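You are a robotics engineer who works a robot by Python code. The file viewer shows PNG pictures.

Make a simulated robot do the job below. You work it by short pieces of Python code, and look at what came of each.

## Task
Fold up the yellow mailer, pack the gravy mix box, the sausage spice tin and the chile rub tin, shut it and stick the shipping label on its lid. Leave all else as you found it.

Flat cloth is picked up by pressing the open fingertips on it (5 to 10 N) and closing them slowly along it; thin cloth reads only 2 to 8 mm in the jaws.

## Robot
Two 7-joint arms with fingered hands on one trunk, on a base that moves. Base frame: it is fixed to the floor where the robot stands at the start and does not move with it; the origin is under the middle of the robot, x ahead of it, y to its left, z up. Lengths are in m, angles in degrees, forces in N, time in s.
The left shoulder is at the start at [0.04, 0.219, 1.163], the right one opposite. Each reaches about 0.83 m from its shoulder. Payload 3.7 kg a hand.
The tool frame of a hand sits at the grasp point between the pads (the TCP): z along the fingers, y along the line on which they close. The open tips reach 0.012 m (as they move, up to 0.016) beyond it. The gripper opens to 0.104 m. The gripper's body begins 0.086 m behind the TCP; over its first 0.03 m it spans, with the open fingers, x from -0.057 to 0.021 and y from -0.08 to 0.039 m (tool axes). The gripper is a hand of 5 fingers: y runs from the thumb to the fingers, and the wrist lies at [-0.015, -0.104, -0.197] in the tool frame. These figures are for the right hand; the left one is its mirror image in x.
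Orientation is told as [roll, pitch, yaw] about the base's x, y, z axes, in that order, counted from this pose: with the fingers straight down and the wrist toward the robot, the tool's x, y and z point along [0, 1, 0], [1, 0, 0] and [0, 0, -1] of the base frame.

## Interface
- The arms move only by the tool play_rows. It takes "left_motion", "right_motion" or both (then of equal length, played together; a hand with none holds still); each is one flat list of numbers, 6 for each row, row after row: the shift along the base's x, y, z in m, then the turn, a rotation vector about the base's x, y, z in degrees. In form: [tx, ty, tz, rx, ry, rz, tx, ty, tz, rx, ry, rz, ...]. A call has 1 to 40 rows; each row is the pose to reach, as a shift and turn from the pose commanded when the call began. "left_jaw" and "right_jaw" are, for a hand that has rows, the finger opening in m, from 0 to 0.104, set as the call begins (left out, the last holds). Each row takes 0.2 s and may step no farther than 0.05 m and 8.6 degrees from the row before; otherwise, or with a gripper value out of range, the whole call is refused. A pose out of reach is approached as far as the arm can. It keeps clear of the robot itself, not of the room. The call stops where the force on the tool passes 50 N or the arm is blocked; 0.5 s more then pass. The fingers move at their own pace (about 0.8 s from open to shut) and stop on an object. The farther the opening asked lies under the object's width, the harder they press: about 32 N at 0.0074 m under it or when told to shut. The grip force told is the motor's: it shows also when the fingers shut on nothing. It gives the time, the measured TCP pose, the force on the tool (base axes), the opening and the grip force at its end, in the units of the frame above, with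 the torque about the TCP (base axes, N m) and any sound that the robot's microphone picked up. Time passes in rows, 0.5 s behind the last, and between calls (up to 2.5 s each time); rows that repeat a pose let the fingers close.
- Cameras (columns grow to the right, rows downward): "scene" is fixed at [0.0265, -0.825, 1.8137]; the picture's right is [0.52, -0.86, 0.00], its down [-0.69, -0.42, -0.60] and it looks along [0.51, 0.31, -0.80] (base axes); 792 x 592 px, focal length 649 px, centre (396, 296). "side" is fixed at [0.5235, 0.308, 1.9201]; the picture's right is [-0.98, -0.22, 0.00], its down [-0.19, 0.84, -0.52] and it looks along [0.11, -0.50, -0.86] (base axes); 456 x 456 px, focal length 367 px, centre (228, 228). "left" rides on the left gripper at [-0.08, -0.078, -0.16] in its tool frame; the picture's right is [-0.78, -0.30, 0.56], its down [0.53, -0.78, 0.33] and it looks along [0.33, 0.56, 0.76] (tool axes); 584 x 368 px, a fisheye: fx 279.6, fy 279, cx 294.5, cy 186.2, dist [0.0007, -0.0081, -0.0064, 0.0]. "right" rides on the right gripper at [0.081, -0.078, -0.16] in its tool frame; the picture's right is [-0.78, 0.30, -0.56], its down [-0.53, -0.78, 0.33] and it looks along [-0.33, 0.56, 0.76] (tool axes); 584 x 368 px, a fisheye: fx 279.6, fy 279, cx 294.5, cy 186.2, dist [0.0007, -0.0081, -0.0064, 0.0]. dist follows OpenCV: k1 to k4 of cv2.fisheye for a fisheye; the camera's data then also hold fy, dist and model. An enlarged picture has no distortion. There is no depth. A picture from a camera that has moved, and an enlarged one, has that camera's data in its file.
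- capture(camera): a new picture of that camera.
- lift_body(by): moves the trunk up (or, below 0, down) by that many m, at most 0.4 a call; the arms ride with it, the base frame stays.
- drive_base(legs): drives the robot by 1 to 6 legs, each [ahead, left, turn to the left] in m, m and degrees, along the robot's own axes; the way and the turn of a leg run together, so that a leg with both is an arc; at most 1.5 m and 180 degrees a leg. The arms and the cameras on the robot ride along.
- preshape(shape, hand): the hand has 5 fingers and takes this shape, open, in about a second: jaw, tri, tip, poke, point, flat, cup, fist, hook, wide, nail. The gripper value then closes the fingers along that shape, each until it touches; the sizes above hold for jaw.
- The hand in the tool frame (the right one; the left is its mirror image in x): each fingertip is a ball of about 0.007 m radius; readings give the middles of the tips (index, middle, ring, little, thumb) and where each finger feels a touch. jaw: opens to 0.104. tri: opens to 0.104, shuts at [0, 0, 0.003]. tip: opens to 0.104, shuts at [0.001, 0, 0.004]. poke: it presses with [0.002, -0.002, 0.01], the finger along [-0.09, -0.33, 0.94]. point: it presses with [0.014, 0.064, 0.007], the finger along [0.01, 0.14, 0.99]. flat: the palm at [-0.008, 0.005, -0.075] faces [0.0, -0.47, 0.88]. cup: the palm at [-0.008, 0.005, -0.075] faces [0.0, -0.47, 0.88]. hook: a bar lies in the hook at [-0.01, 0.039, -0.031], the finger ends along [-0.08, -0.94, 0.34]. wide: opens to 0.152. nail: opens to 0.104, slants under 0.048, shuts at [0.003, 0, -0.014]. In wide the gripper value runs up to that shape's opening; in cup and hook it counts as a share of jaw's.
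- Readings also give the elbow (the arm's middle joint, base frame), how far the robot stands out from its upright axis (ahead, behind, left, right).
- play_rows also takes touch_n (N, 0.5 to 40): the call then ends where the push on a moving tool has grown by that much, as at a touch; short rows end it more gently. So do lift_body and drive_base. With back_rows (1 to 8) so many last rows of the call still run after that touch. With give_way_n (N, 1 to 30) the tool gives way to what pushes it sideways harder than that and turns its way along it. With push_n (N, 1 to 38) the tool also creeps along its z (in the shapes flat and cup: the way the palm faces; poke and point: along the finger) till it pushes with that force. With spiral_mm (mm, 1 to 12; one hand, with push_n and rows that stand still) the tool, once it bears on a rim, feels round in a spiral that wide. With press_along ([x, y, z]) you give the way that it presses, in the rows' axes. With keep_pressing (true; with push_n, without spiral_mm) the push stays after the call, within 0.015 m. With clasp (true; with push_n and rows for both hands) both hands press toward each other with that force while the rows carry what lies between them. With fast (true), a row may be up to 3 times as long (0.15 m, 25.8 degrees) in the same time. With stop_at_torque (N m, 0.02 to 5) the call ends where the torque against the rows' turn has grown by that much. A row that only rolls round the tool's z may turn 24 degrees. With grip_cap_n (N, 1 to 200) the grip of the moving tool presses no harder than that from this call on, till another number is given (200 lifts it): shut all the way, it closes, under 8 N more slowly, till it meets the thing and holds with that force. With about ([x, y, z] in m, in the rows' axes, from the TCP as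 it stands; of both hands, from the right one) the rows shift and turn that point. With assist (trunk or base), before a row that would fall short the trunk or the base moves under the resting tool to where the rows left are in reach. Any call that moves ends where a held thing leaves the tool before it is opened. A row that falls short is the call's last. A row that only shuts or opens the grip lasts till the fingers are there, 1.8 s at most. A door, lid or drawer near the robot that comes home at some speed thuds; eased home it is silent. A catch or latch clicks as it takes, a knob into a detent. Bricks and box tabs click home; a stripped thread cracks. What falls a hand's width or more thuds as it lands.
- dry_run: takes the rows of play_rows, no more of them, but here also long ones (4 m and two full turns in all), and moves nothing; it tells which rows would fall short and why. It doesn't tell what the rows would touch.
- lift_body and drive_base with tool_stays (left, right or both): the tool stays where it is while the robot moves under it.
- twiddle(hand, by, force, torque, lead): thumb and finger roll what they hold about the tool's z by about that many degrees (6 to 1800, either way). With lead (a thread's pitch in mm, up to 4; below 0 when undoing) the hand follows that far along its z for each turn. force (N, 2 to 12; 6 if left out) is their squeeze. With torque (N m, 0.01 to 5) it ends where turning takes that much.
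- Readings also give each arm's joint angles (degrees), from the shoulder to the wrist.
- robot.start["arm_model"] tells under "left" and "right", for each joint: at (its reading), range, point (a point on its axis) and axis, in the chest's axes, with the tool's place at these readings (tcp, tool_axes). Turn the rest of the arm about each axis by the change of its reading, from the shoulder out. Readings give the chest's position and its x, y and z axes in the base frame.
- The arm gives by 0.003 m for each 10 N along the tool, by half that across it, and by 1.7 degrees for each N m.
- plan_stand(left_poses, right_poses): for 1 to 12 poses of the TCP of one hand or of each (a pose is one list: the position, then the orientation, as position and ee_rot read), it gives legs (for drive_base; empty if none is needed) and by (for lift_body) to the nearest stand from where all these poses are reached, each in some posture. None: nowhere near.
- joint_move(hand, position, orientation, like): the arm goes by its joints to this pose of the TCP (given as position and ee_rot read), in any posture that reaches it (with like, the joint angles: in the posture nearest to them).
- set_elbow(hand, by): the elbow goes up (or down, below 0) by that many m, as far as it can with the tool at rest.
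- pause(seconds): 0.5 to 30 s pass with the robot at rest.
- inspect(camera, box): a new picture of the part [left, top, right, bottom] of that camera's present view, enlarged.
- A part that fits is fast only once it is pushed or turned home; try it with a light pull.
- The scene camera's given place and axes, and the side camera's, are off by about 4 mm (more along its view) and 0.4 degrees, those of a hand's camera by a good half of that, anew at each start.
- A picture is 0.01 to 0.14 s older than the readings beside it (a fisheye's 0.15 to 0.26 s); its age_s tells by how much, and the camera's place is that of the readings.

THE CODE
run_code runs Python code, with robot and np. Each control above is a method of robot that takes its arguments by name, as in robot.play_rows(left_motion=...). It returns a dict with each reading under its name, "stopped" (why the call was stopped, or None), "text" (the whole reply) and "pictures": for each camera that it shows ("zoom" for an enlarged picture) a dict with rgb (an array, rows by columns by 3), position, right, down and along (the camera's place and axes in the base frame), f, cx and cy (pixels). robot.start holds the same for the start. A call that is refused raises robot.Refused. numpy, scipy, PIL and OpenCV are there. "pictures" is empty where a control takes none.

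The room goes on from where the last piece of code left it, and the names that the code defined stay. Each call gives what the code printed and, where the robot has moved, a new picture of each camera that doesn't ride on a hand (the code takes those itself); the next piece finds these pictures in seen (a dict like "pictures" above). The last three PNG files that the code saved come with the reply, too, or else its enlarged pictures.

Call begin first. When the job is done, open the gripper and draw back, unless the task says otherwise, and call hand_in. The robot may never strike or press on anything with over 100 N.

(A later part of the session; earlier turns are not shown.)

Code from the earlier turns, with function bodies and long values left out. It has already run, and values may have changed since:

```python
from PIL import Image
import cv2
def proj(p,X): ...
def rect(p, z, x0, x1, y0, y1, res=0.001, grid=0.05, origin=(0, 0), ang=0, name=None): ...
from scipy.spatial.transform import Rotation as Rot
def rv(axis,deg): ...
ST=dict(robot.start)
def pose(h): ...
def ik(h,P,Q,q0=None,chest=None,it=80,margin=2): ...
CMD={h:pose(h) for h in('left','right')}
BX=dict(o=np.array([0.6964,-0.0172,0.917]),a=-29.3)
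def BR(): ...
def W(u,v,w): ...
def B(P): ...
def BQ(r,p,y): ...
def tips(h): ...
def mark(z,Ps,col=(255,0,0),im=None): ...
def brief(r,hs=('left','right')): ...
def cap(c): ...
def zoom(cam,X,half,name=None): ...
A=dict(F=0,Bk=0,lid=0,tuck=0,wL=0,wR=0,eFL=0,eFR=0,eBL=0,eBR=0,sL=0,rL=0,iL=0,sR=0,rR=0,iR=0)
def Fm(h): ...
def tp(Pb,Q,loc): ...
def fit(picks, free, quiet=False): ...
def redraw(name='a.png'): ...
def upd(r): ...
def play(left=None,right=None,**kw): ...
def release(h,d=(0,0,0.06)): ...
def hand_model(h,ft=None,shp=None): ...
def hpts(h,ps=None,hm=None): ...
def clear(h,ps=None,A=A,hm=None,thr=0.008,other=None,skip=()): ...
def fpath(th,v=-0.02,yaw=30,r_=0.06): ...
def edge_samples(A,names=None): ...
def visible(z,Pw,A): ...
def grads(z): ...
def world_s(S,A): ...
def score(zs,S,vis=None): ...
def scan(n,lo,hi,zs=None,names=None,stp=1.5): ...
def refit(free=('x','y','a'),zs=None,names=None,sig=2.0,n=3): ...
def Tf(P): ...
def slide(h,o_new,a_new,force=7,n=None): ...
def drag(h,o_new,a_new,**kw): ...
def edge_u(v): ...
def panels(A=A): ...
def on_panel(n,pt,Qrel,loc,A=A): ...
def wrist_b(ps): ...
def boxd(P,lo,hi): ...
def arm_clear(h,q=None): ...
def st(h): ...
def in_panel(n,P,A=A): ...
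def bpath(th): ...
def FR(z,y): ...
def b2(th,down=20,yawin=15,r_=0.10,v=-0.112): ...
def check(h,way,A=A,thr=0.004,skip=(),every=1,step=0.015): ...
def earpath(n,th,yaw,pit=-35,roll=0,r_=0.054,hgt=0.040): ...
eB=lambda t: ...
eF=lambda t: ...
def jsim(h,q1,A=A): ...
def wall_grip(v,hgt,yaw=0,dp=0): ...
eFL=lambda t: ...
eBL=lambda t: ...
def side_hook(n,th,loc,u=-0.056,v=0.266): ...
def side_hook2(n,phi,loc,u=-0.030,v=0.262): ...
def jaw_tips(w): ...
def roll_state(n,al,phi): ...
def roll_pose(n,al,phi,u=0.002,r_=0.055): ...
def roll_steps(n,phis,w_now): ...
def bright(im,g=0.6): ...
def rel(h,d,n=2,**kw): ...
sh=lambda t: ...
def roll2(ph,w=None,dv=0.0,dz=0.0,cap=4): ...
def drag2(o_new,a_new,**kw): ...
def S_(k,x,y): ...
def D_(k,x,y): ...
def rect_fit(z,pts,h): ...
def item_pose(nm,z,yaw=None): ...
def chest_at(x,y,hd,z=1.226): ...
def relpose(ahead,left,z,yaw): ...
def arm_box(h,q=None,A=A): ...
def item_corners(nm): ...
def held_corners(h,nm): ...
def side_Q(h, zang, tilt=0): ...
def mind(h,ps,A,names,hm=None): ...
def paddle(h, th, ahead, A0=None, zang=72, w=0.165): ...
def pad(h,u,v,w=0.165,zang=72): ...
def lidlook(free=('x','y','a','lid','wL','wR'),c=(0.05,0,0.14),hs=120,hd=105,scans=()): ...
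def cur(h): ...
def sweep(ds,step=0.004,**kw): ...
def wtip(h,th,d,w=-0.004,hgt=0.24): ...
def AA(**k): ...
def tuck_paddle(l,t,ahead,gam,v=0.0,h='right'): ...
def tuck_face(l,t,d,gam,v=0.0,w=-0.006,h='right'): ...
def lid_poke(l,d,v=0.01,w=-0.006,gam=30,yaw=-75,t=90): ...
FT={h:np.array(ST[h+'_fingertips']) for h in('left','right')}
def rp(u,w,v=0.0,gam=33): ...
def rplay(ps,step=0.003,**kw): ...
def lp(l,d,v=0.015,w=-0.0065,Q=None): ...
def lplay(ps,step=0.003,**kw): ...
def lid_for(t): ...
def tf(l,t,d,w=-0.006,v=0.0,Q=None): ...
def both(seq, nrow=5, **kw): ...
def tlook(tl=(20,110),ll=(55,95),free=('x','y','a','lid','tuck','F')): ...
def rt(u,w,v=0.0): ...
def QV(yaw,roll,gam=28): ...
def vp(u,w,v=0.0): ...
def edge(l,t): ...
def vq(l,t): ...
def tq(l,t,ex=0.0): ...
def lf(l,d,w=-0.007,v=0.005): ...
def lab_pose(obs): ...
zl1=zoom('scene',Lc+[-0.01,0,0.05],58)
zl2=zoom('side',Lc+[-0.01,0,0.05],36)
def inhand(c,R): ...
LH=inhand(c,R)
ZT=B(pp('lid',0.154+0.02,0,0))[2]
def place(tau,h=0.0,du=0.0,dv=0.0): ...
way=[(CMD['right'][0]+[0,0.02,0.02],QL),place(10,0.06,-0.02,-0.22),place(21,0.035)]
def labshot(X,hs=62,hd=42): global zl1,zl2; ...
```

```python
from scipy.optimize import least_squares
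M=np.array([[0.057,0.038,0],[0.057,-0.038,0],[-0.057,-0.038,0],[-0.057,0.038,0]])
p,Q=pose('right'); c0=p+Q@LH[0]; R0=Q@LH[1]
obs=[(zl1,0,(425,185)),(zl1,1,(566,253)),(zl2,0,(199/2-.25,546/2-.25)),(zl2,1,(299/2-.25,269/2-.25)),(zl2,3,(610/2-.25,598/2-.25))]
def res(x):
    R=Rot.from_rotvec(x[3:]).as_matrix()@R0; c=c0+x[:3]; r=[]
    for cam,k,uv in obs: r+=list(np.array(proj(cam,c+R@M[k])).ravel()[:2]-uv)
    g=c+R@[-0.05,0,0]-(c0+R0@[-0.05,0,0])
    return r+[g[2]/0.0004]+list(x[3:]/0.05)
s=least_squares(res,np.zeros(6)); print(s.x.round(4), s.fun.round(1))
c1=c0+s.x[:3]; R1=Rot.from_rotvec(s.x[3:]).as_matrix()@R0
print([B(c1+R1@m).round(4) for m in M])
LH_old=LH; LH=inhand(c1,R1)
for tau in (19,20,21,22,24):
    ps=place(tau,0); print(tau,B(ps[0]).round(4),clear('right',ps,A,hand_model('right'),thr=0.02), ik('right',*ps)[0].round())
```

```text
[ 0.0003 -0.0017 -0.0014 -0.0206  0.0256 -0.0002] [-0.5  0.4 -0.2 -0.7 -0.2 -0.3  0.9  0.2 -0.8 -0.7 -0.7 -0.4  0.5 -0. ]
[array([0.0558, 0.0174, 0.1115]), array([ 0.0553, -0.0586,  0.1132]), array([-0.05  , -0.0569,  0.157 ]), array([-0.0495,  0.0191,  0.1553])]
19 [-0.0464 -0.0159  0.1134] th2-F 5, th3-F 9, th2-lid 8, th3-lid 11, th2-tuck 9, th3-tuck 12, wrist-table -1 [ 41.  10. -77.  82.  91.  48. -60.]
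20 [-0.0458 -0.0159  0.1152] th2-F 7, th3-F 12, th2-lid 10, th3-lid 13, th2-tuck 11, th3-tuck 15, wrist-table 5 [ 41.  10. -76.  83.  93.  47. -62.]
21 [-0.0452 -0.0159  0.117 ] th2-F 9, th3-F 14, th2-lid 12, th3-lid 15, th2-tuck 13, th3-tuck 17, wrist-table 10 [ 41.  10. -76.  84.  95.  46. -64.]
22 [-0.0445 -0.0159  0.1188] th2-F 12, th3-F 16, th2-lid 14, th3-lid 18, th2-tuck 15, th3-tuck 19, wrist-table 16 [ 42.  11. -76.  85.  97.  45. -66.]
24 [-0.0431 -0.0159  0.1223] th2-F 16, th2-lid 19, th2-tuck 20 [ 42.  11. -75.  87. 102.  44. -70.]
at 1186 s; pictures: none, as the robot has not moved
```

```python
play(right=[place(21.5,0.004)],step=0.004,hold=2)
brief() if 'brief' in globals() else None
def handgap(psl,psr):
    hl=hand_model('left'); hr=hand_model('right')
    Pl=hpts('left',psl,hl)[0]; Pr=hpts('right',psr,hr)[0]
    D=np.linalg.norm(np.array(Pl)[:,None]-np.array(Pr)[None],axis=2)-hl[1][:,None]-hr[1][None]
    return D.min()
for yaw in (-60,-70,-80):
    Ql=BQ(0,-10,yaw); ps=tp((0.049,-0.02,ZT+0.012),Ql,FT['left'][0])
    q,e=ik('left',*ps); print(yaw,q.round(),round(e,4),'gap',round(handgap(ps,place(21.5,0)),3),clear('left',ps,A,hand_model('left'),thr=0.015))
labshot(W(0,-0.02,0.10))
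```

```text
R p[0.6245, -0.0441, 1.0213] r[-14.1, -75.4, 12.0] F[-0.3, 0.2, 0.6] w0.0011 g8.2 touch=[[0.006, 0.0018, 0.0031], [-0.011, 0.0008, 0.0031], [-0.0283, -0.0002, -0.0006], None, [-0.0003, 0.0002, 0.0016]] 
Traceback (most recent call last):
  File "code214", line 2, in <module>
    brief() if 'brief' in globals() else None
    ~~~~~^^
TypeError: brief() missing 1 required positional argument: 'r'
at 1188 s; pictures: scene, side
```

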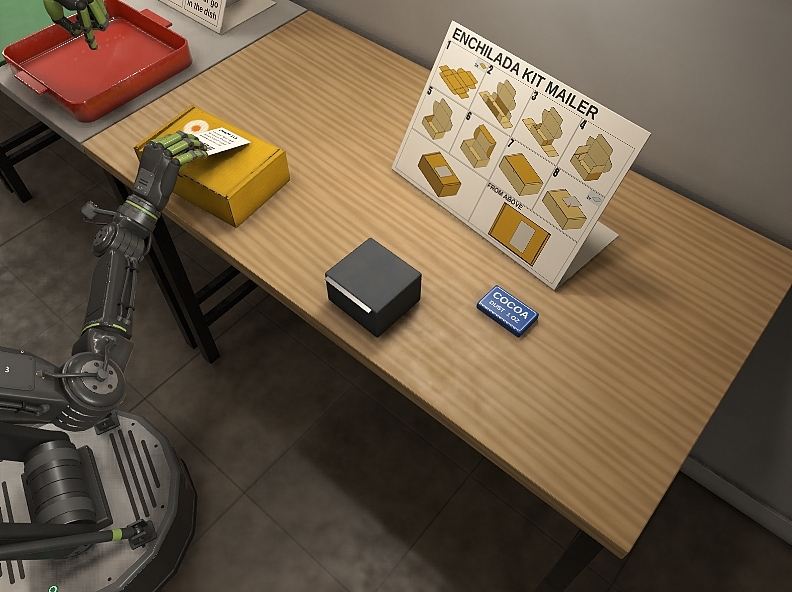

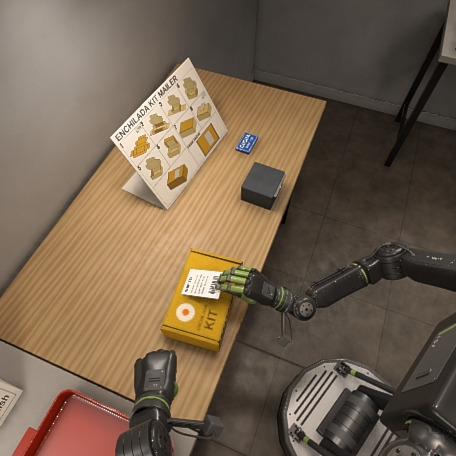

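```python
def handgap(psl,psr):
    hl=hand_model('left'); hr=hand_model('right')
    Pl=hpts('left',psl,hl)[0]; Pr=hpts('right',psr,hr)[0]
    D=np.linalg.norm(np.array(Pl)[:,None]-np.array(Pr)[None],axis=2)-hl[1][:,None]-hr[1][None]
    return D.min()
for yaw in (-60,-70,-80):
    Ql=BQ(0,-10,yaw); ps=tp((0.049,-0.02,ZT+0.012),Ql,FT['left'][0])
    q,e=ik('left',*ps); print(yaw,q.round(),round(e,4),'gap',round(handgap(ps,place(21.5,0)),3),clear('left',ps,A,hand_model('left'),thr=0.015))
labshot(W(0,-0.02,0.10))
Image.fromarray(robot.inspect(camera='scene',box=[380,20,680,300])['pictures']['zoom']['rgb']).save('c.png')
```

```text
-60 [ 55.  31. -39.  79.  57. -64.  -6.] 0.0 gap 0.05 idx3-lid 5
-70 [ 57.  30. -38.  73.  67. -66. -22.] 0.0002 gap 0.058 idx3-lid 5
-80 [ 60.  28. -37.  65.  75. -69. -37.] 0.0 gap 0.066 idx3-lid 5
at 1188 s; pictures: a.png, b.png, c.png
```

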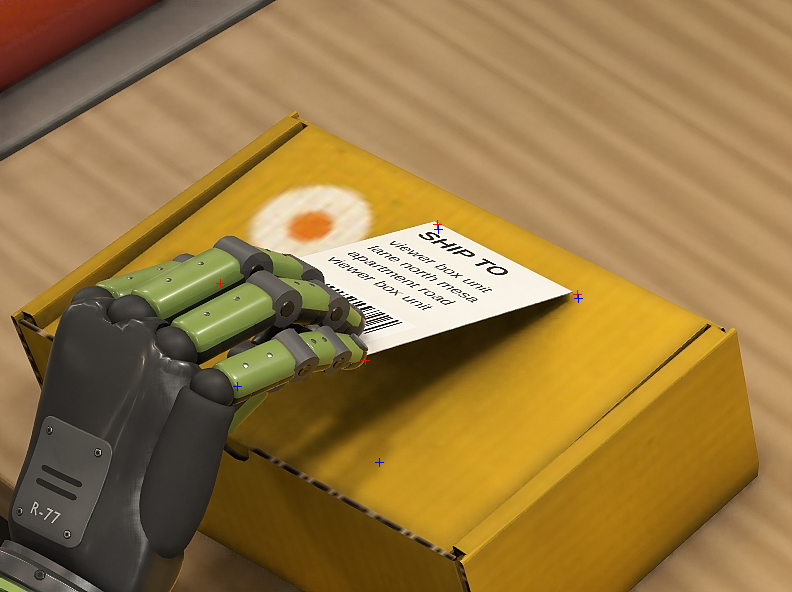

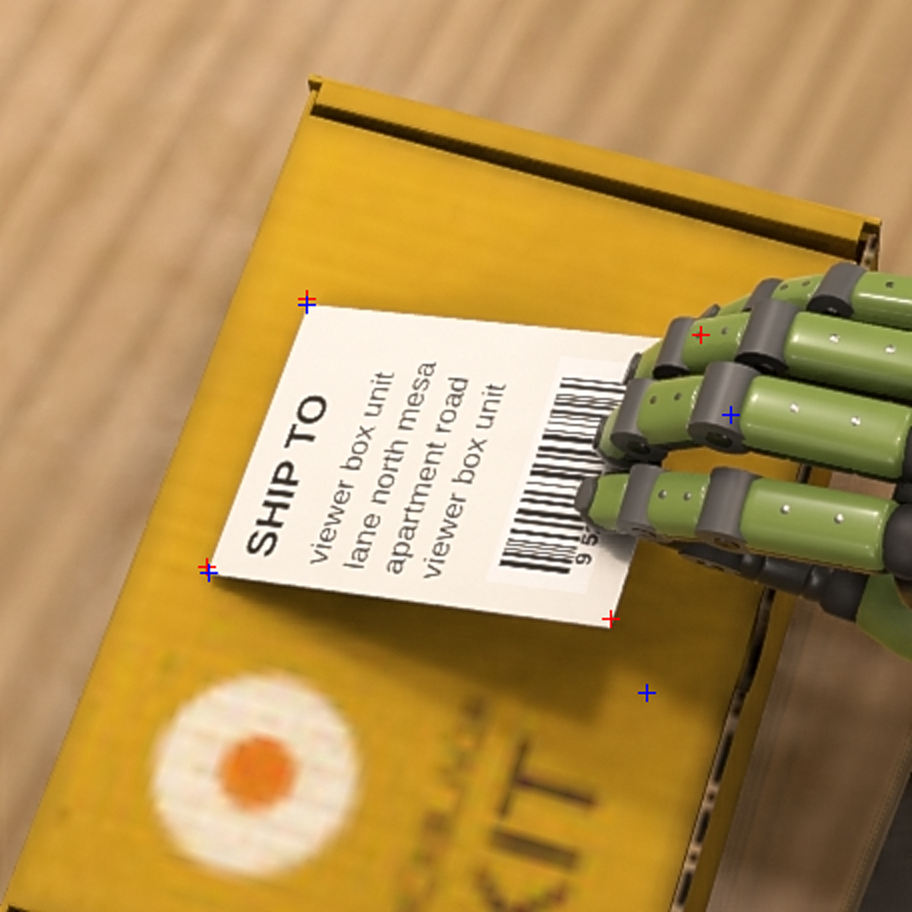

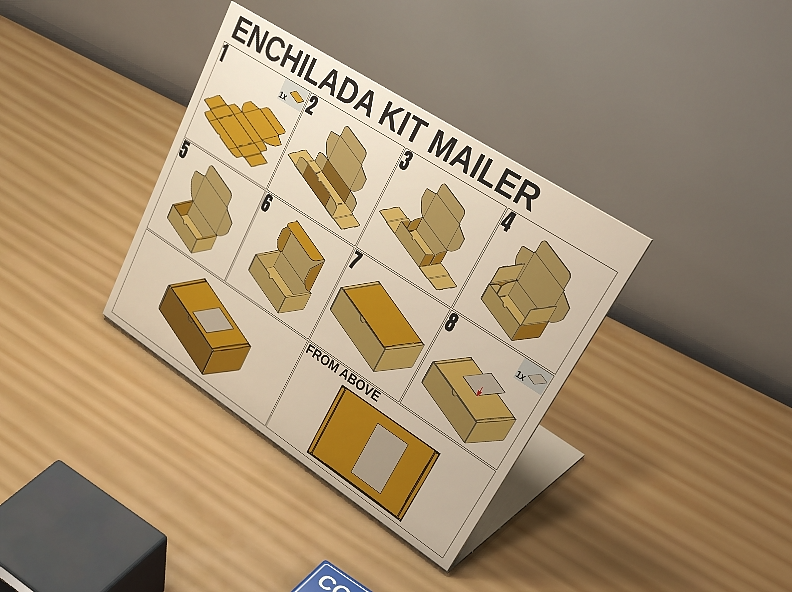

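```python
Ql=BQ(0,-10,-70)
way=[tp((0.051,0.10,0.17),Ql,FT['left'][0]),tp((0.051,-0.02,ZT+0.035),Ql,FT['left'][0])]
check('left',way)
play(left=way,step=0.015,hold=2)
r=rplay([place(20.5,-0.0005,dv=-0.001)],step=0.0015,hold=3)
print(r['stopped'], B(tips('left')[0]).round(4))
labshot(W(0,-0.02,0.10))
```

```text
obst {} q end [ 59.  30. -37.  73.  67. -68. -21.]
L p[0.7238, -0.0533, 1.0151] r[-0.2, -9.9, -73.4] F[0.4, 1.2, -0.3] w0.0003 g0.0 
R p[0.6219, -0.0437, 1.0152] r[-15.0, -76.4, 12.8] F[0.1, -0.1, -0.2] w0.0016 g8.1 touch=[[0.0058, 0.0024, 0.0024], [-0.0106, 0.0004, 0.0046], [-0.0275, 0.0, 0.0], None, [0.0004, 0.001, 0.0012]] 
None [ 0.0521 -0.0206  0.112 ]
at 1195 s; pictures: scene, side, a.png, b.png
```

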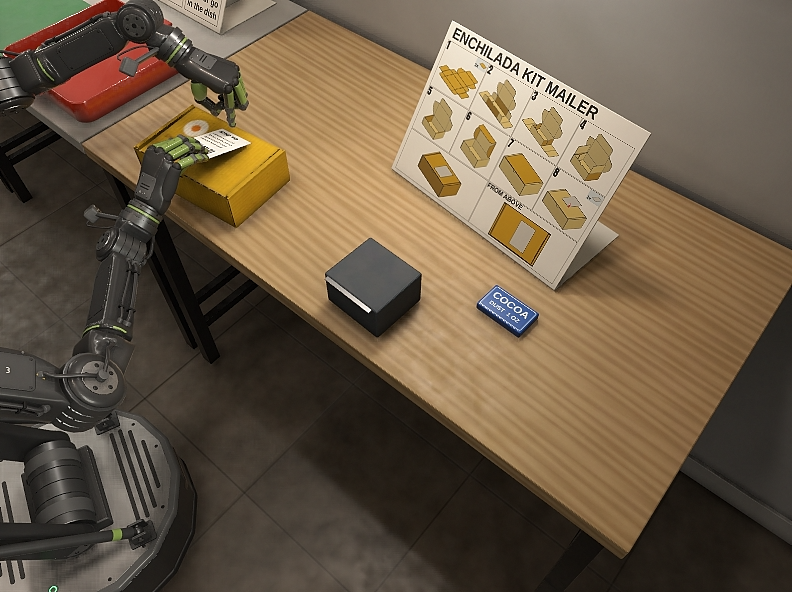

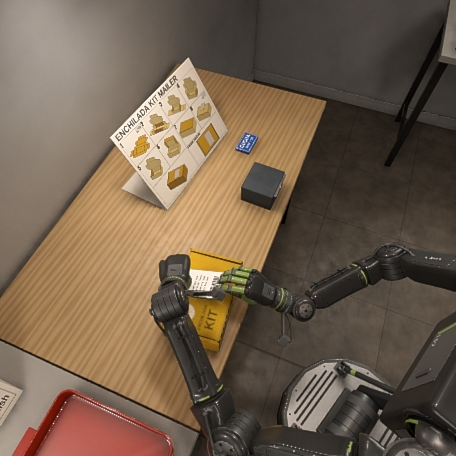

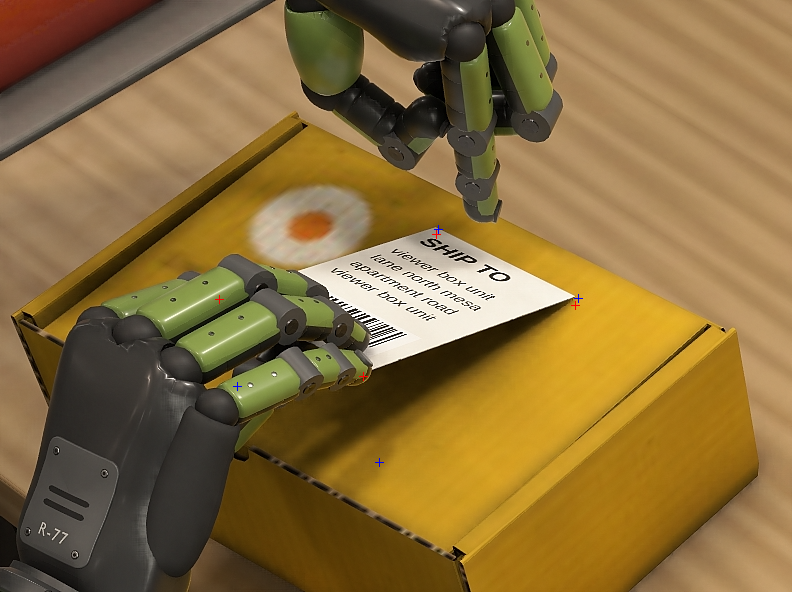

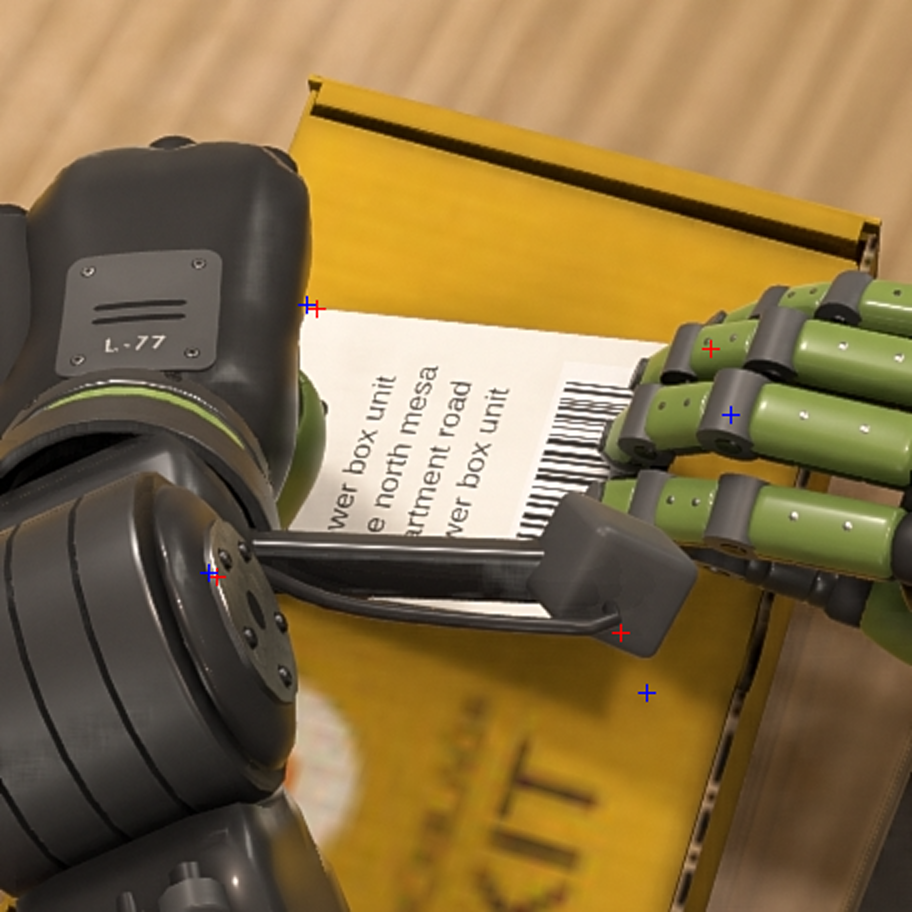

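```python
play(left=[tp((0.049,-0.02,ZT+0.018),Ql,FT['left'][0])],step=0.006,hold=2)
r=lplay([tp((0.049,-0.02,ZT+0.004),Ql,FT['left'][0])],step=0.001,touch_n=1.8)
print(r['stopped'], B(tips('left')[0]).round(4))
r=robot.pause(seconds=0.5); upd(r); print(r['left_contact_force'],r['right_contact_force'],r.get('left_touch'), r.get('sound'))
labshot(W(0,-0.02,0.10))
Image.fromarray(cap('left')['rgb']).resize((1168,736)).save('b.png')
```

```text
L p[0.7201, -0.0515, 1.001] r[0.1, -10.3, -72.9] F[0.8, -0.7, 0.1] w0.0003 g0.1 
L p[0.7205, -0.0517, 0.9932] r[0.1, -10.3, -72.9] F[0.2, 0.9, 0.7] w0.0003 g0.1 touch=[[-0.0048, 0.004, 0.0109], None, None, None, None]  | stopped in row 9 (left hand): the force on the tool changed by as much as was asked
stopped in row 9 (left hand): the force on the tool changed by as much as was asked; the commanded pose now lies on the row's line, as far along as the tool got [ 0.0497 -0.02    0.0901]
[0.2, -0.3, 0.7] [0.0, 1.7, -0.7] [[-0.0052, 0.0041, 0.0112], None, None, None, None] None
at 1199 s; pictures: scene, side, a.png, b.png
```

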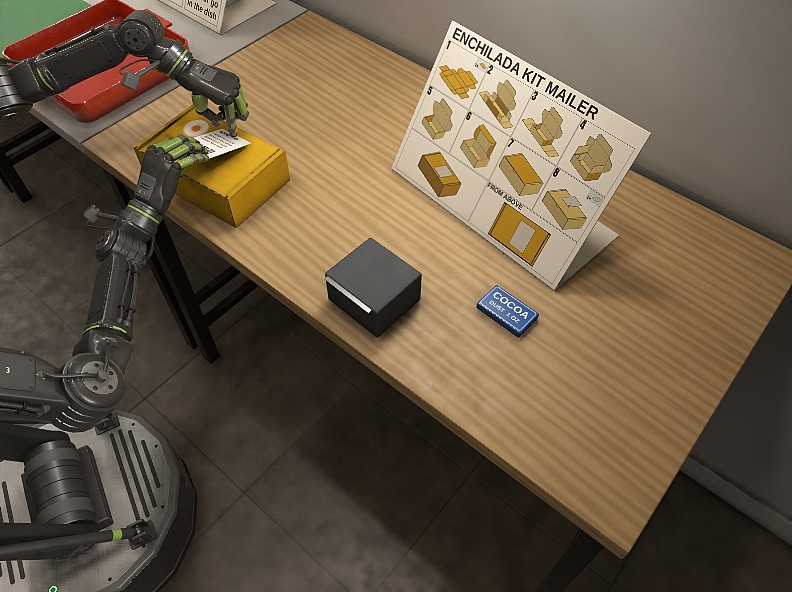

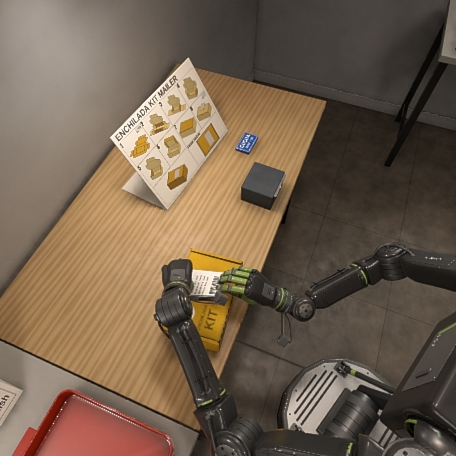

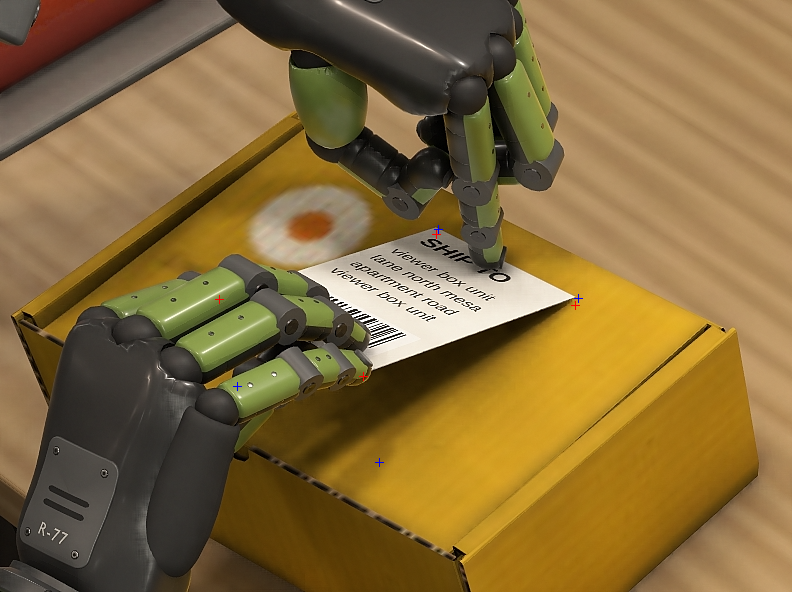

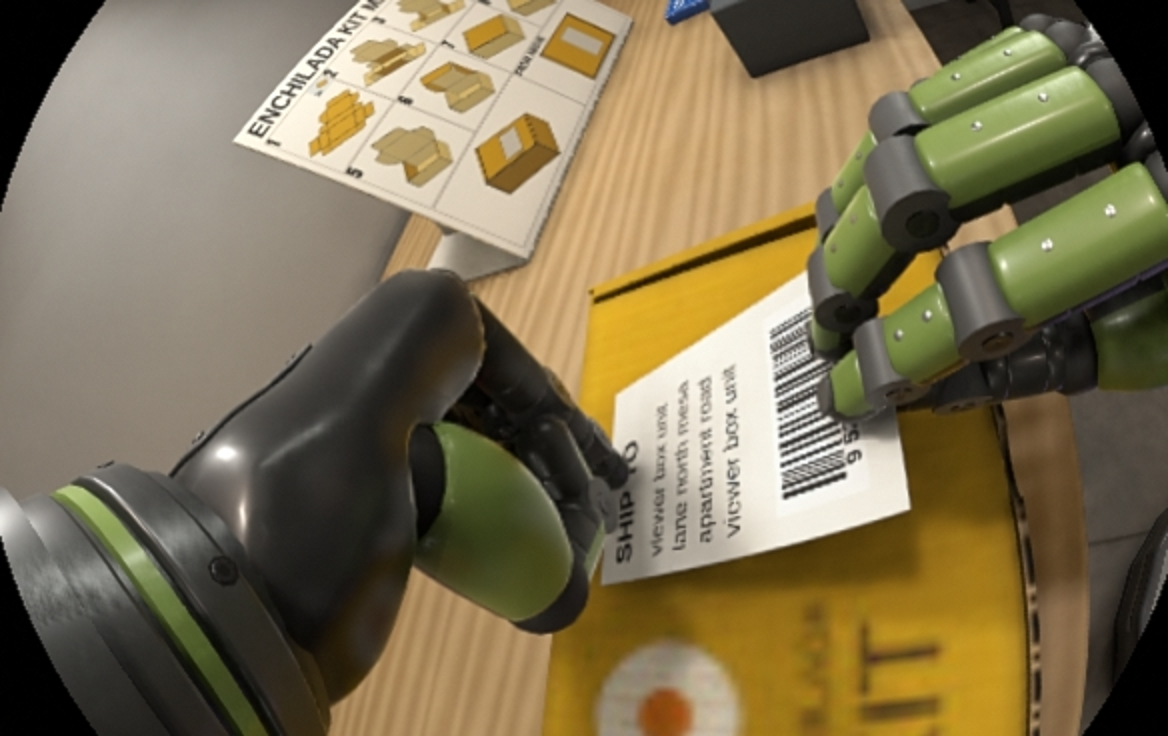

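```python
p,Q=CMD['left']
r=lplay([(p+[0,0,-0.0015],Q)],step=0.0008,hold=4)
print(r['left_contact_force'])
pr,Qr=CMD['right']
r=rplay([(pr+[0,0,0.0],Qr)],step=0.002,hold=6,right_jaw=0.009)
print(r['stopped'],r['left_contact_force'],r['right_contact_force'],r.get('right_touch'),r.get('sound'))
labshot(W(0,-0.02,0.10))
Image.fromarray(cap('left')['rgb']).resize((1168,736)).save('b.png')
Image.fromarray(cap('right')['rgb']).resize((1168,736)).save('c.png')
```

```text
L p[0.7203, -0.0523, 0.9928] r[0.1, -10.4, -72.9] F[1.2, 0.5, 1.8] w0.0003 g0.1 touch=[[-0.0047, 0.0039, 0.0104], None, None, None, None] 
[1.2, 0.5, 1.8]
R p[0.622, -0.0437, 1.0152] r[-14.9, -76.4, 12.8] F[0.2, 0.2, 0.2] w0.0073 g0.0 
None [0.9, 0.0, 1.7] [0.2, 0.2, 0.2] None None
at 1203 s; pictures: scene, side, a.png, b.png, c.png
```

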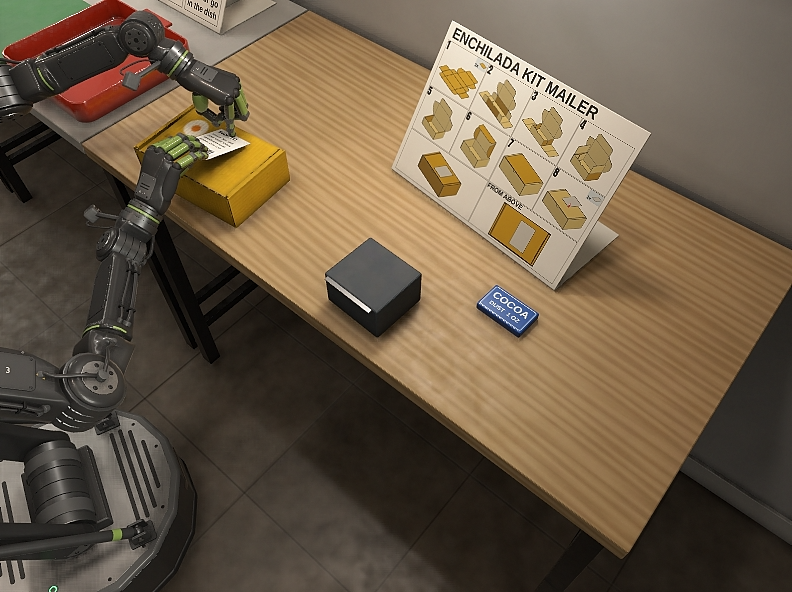

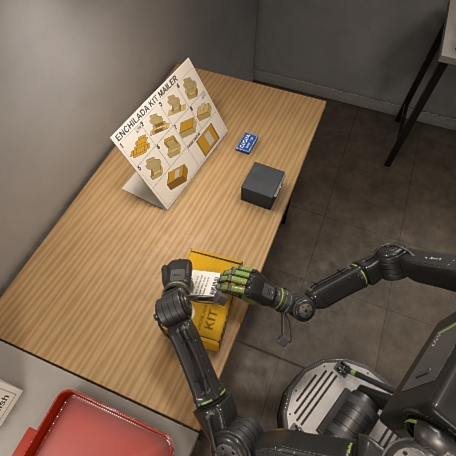

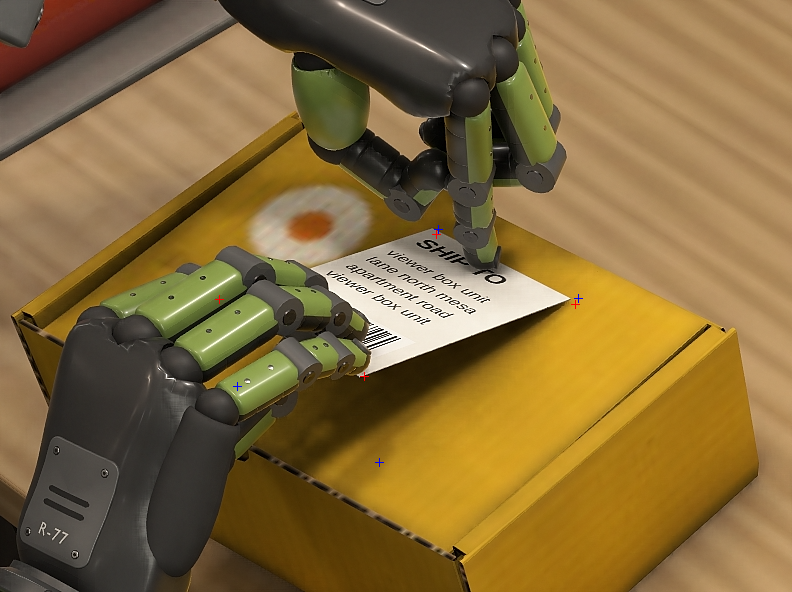

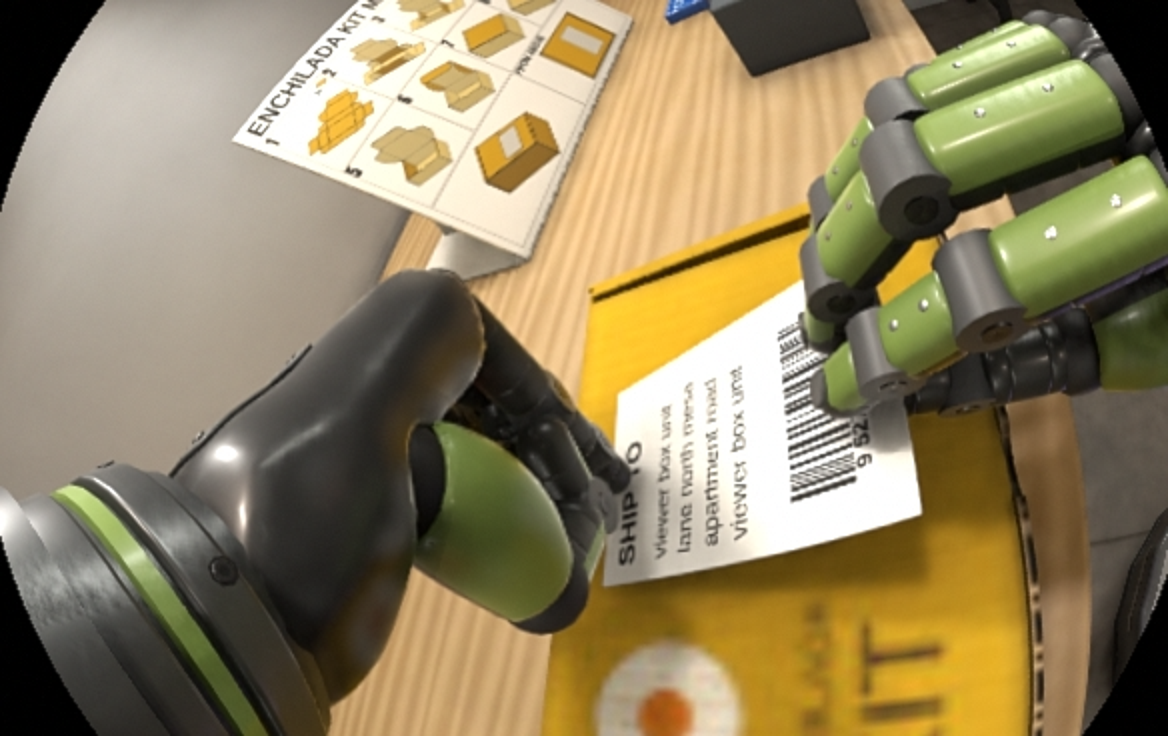

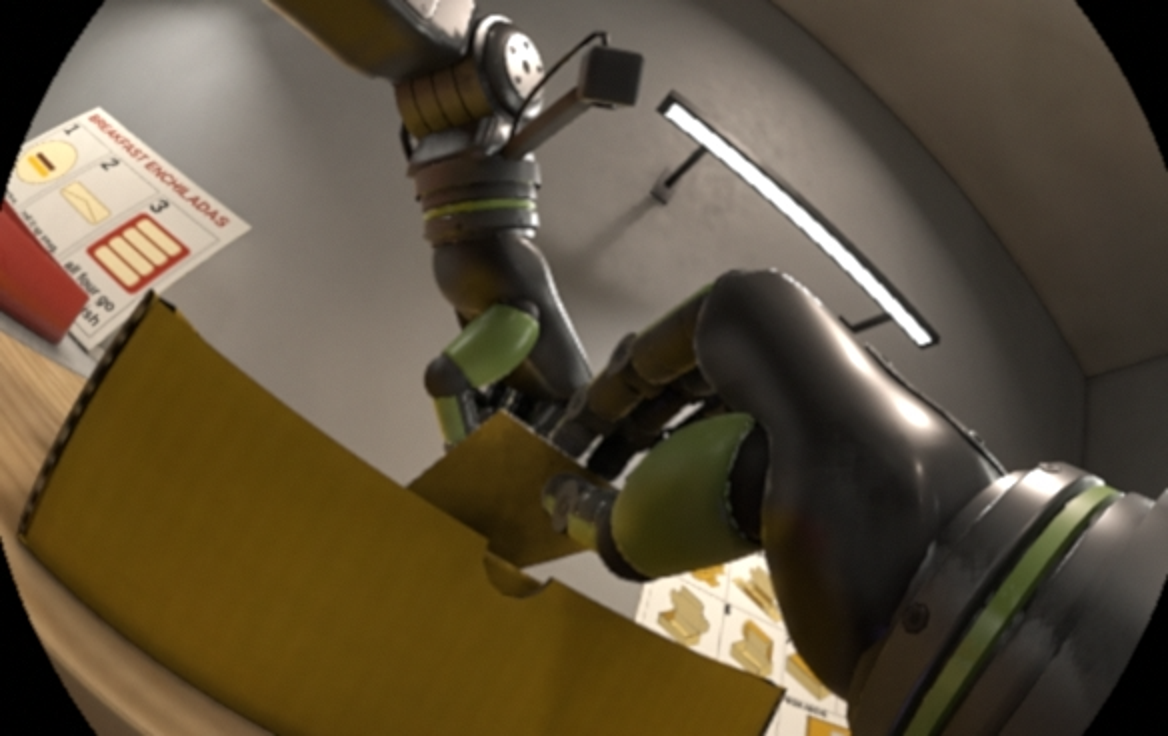

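```python
pr,Qr=CMD['right']
way=[(pr+BR()@[-0.003,0,-0.004],Qr),(pr+BR()@[-0.008,0,-0.007],Qr)]
check('right',way,thr=0.008,step=0.003)
```

```text
row 0 / 4 th2-F 5, th2-lid 8, wrist-table 5 
  row 1 / 4 th2-F 3, th3-F 6, th2-lid 6, th3-lid 8, th2-tuck 7, wrist-table 3 
  row 2 / 4 th2-F 3, th3-F 5, th2-lid 6, th3-lid 7, th2-tuck 7, wrist-table 2 
  row 3 / 4 th2-F 2, th3-F 4, th2-lid 5, th3-lid 7, th2-tuck 6, th3-tuck 7, wrist-table 0 
  obst {} q end [ 41.  11. -78.  84.  93.  49. -62.]
at 1203 s; pictures: none, as the robot has not moved
```

```python
pr,Qr=CMD['right']
th=Qr.T@(tips('right')[4]-pose('right')[0]); T0=pr+Qr@th
def rp(du,dw,tilt):
    Q=rv(BR()@[0,1,0],tilt)@Qr; return (T0+BR()@[du,0,dw]-Q@th,Q)
way=[rp(-0.002,-0.003,4),rp(-0.006,-0.008,8)]
check('right',way,thr=0.008,step=0.003)
r=rplay(way,step=0.0012,hold=2)
print(r['stopped'],r['left_contact_force'],r['right_contact_force'],r.get('right_touch'),r.get('sound'))
labshot(W(0,-0.02,0.10))
Image.fromarray(cap('left')['rgb']).resize((1168,736)).save('b.png')
```

```text
row 0 / 5 th2-F 7 
  row 1 / 5 th2-F 7 
  row 2 / 5 th2-F 6 
  row 3 / 5 th2-F 6, th3-F 7 
  row 4 / 5 th2-F 5, th3-F 7, th2-lid 8 
  obst {'hand-dish': 30} q end [ 41.  12. -75.  90. 109.  43. -76.]
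R p[0.6173, -0.0436, 1.008] r[-9.1, -68.7, 7.5] F[1.2, 0.5, 0.4] w0.0096 g0.1 
None [0.9, 0.4, 0.4] [1.2, 0.5, 0.4] None None
at 1205 s; pictures: scene, side, a.png, b.png
```

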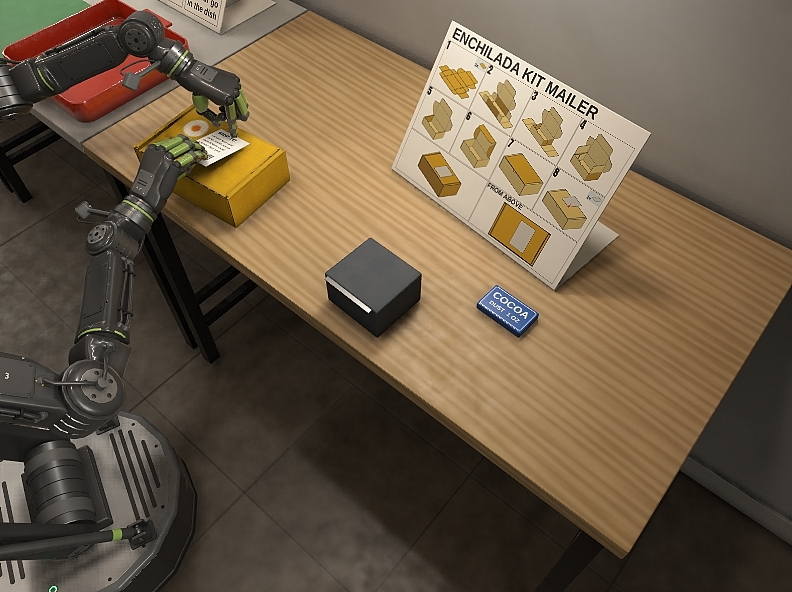

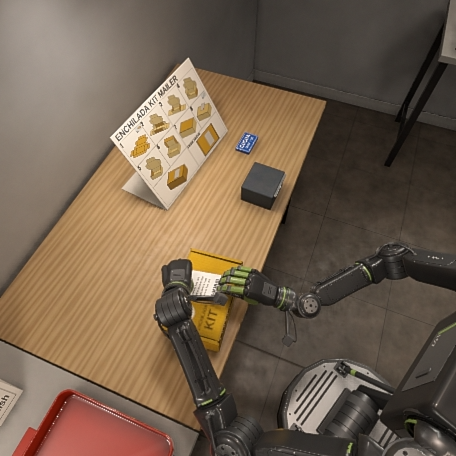

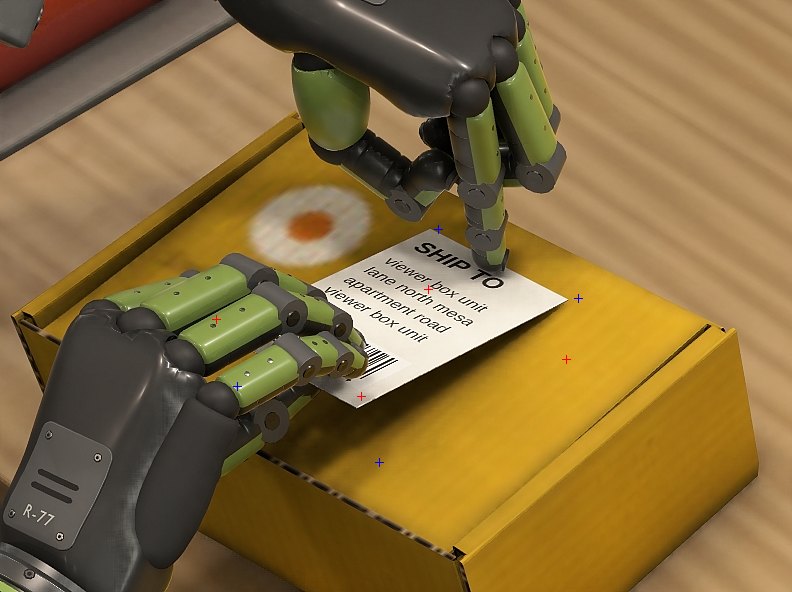

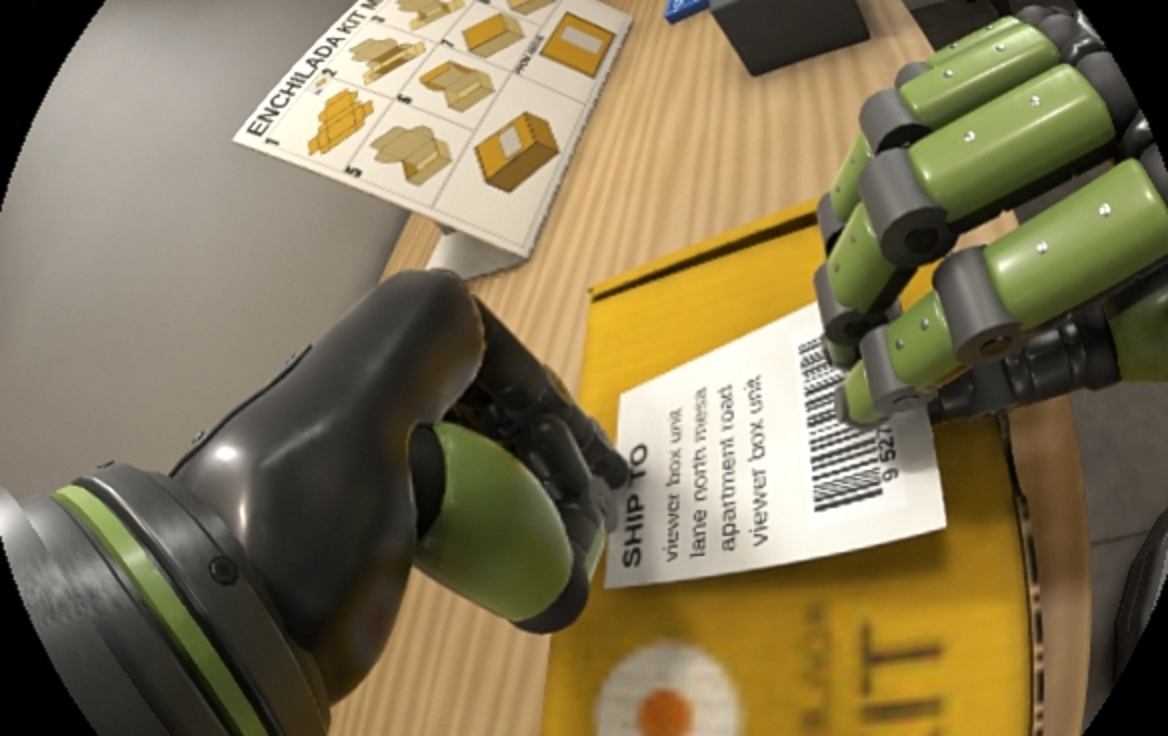

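```python
p,Q=CMD['left']
r=lplay([(p+[0,0,-0.0015],Q)],step=0.0008,hold=4)
print(r['left_contact_force'],r.get('left_touch'))
r=rplay([rp(-0.012,-0.009,8),rp(-0.024,-0.008,8)],step=0.0012,hold=3)
print(r['stopped'],r['left_contact_force'],r['right_contact_force'],r.get('right_touch'),r.get('sound'))
labshot(W(0,-0.02,0.10))
Image.fromarray(cap('left')['rgb']).resize((1168,736)).save('b.png')
```

```text
L p[0.719, -0.0519, 0.9916] r[0.3, -10.3, -72.7] F[-0.1, -0.5, 3.3] w0.0003 g0.1 touch=[[-0.0058, 0.0041, 0.0107], None, None, None, None] 
[-0.1, -0.5, 3.3] [[-0.0058, 0.0041, 0.0107], None, None, None, None]
R p[0.6009, -0.0435, 1.0076] r[-9.2, -68.7, 7.4] F[-0.3, 0.2, 0.2] w0.0096 g0.0 
None [-0.7, -0.1, 0.4] [-0.3, 0.2, 0.2] None None
at 1211 s; pictures: scene, side, a.png, b.png
```

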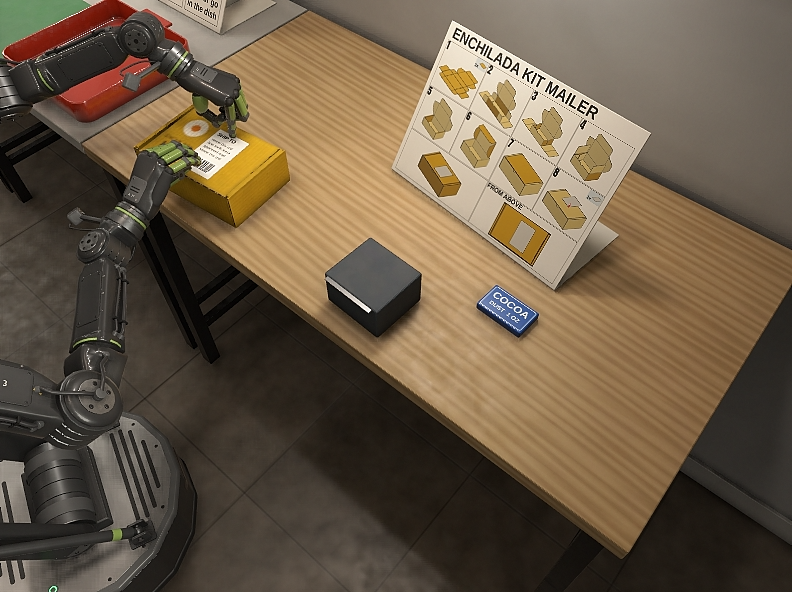

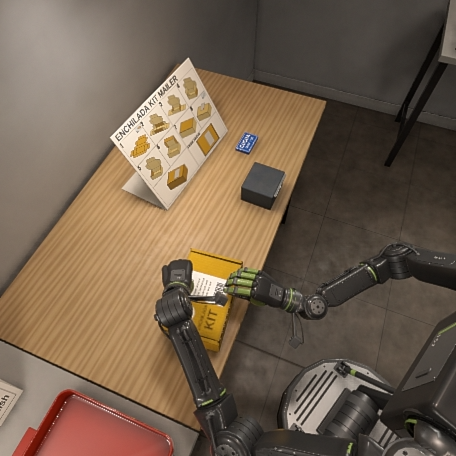

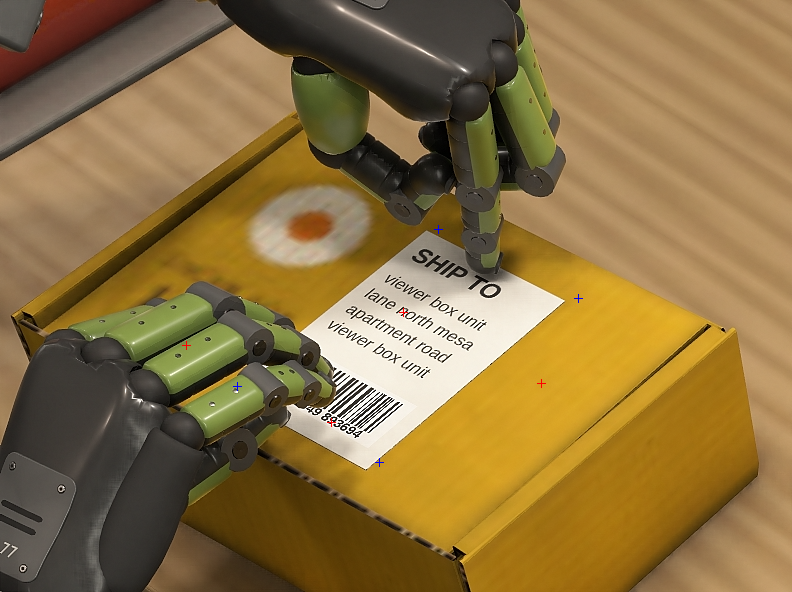

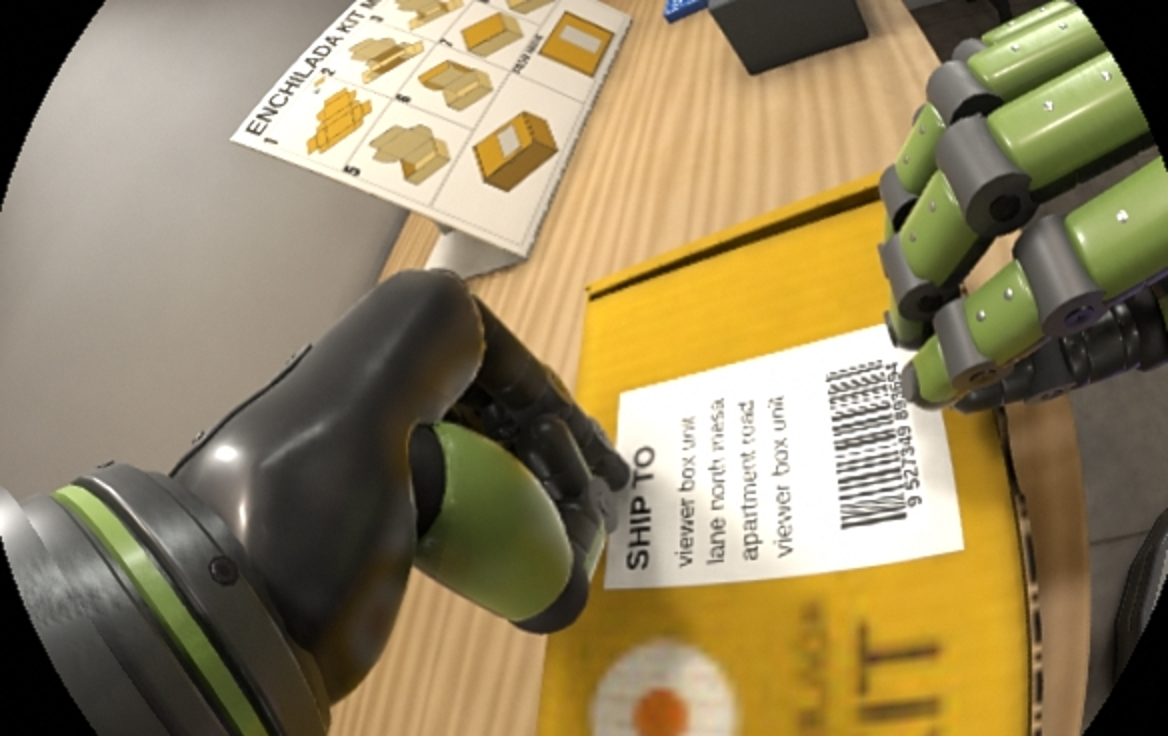

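```python
p,Q=CMD['right']
play(right=[(p+BR()@[-0.03,0,0.015],Q),(p+BR()@[-0.07,-0.05,0.07],Q)],step=0.012,hold=1)
play(left=[tp((0.049,-0.02,ZT+0.04),Ql,FT['left'][0]),tp((0.02,0.20,0.20),Ql,FT['left'][0])],step=0.015,hold=2)
z=zoom('side',W(0,0,0.078),62)
rect(z,0.9785,-0.1,0.1,-0.14,0.14,res=0.0004,grid=0.02,origin=BX['o'][:2],ang=BX['a'],name='a.png')
z2=zoom('scene',W(0,0,0.078),100)
rect(z2,0.9785,-0.1,0.1,-0.14,0.14,res=0.0004,grid=0.02,origin=BX['o'][:2],ang=BX['a'],name='b.png')
```

```text
R p[0.5278, -0.0894, 1.0781] r[-9.2, -68.7, 7.4] F[-0.6, -0.1, -0.3] w0.0096 g0.1 
L p[0.7034, 0.1694, 1.1042] r[0.1, -9.7, -73.2] F[-0.3, 0.0, 0.8] w0.0003 g0.1
at 1218 s; pictures: scene, side, a.png, b.png
```

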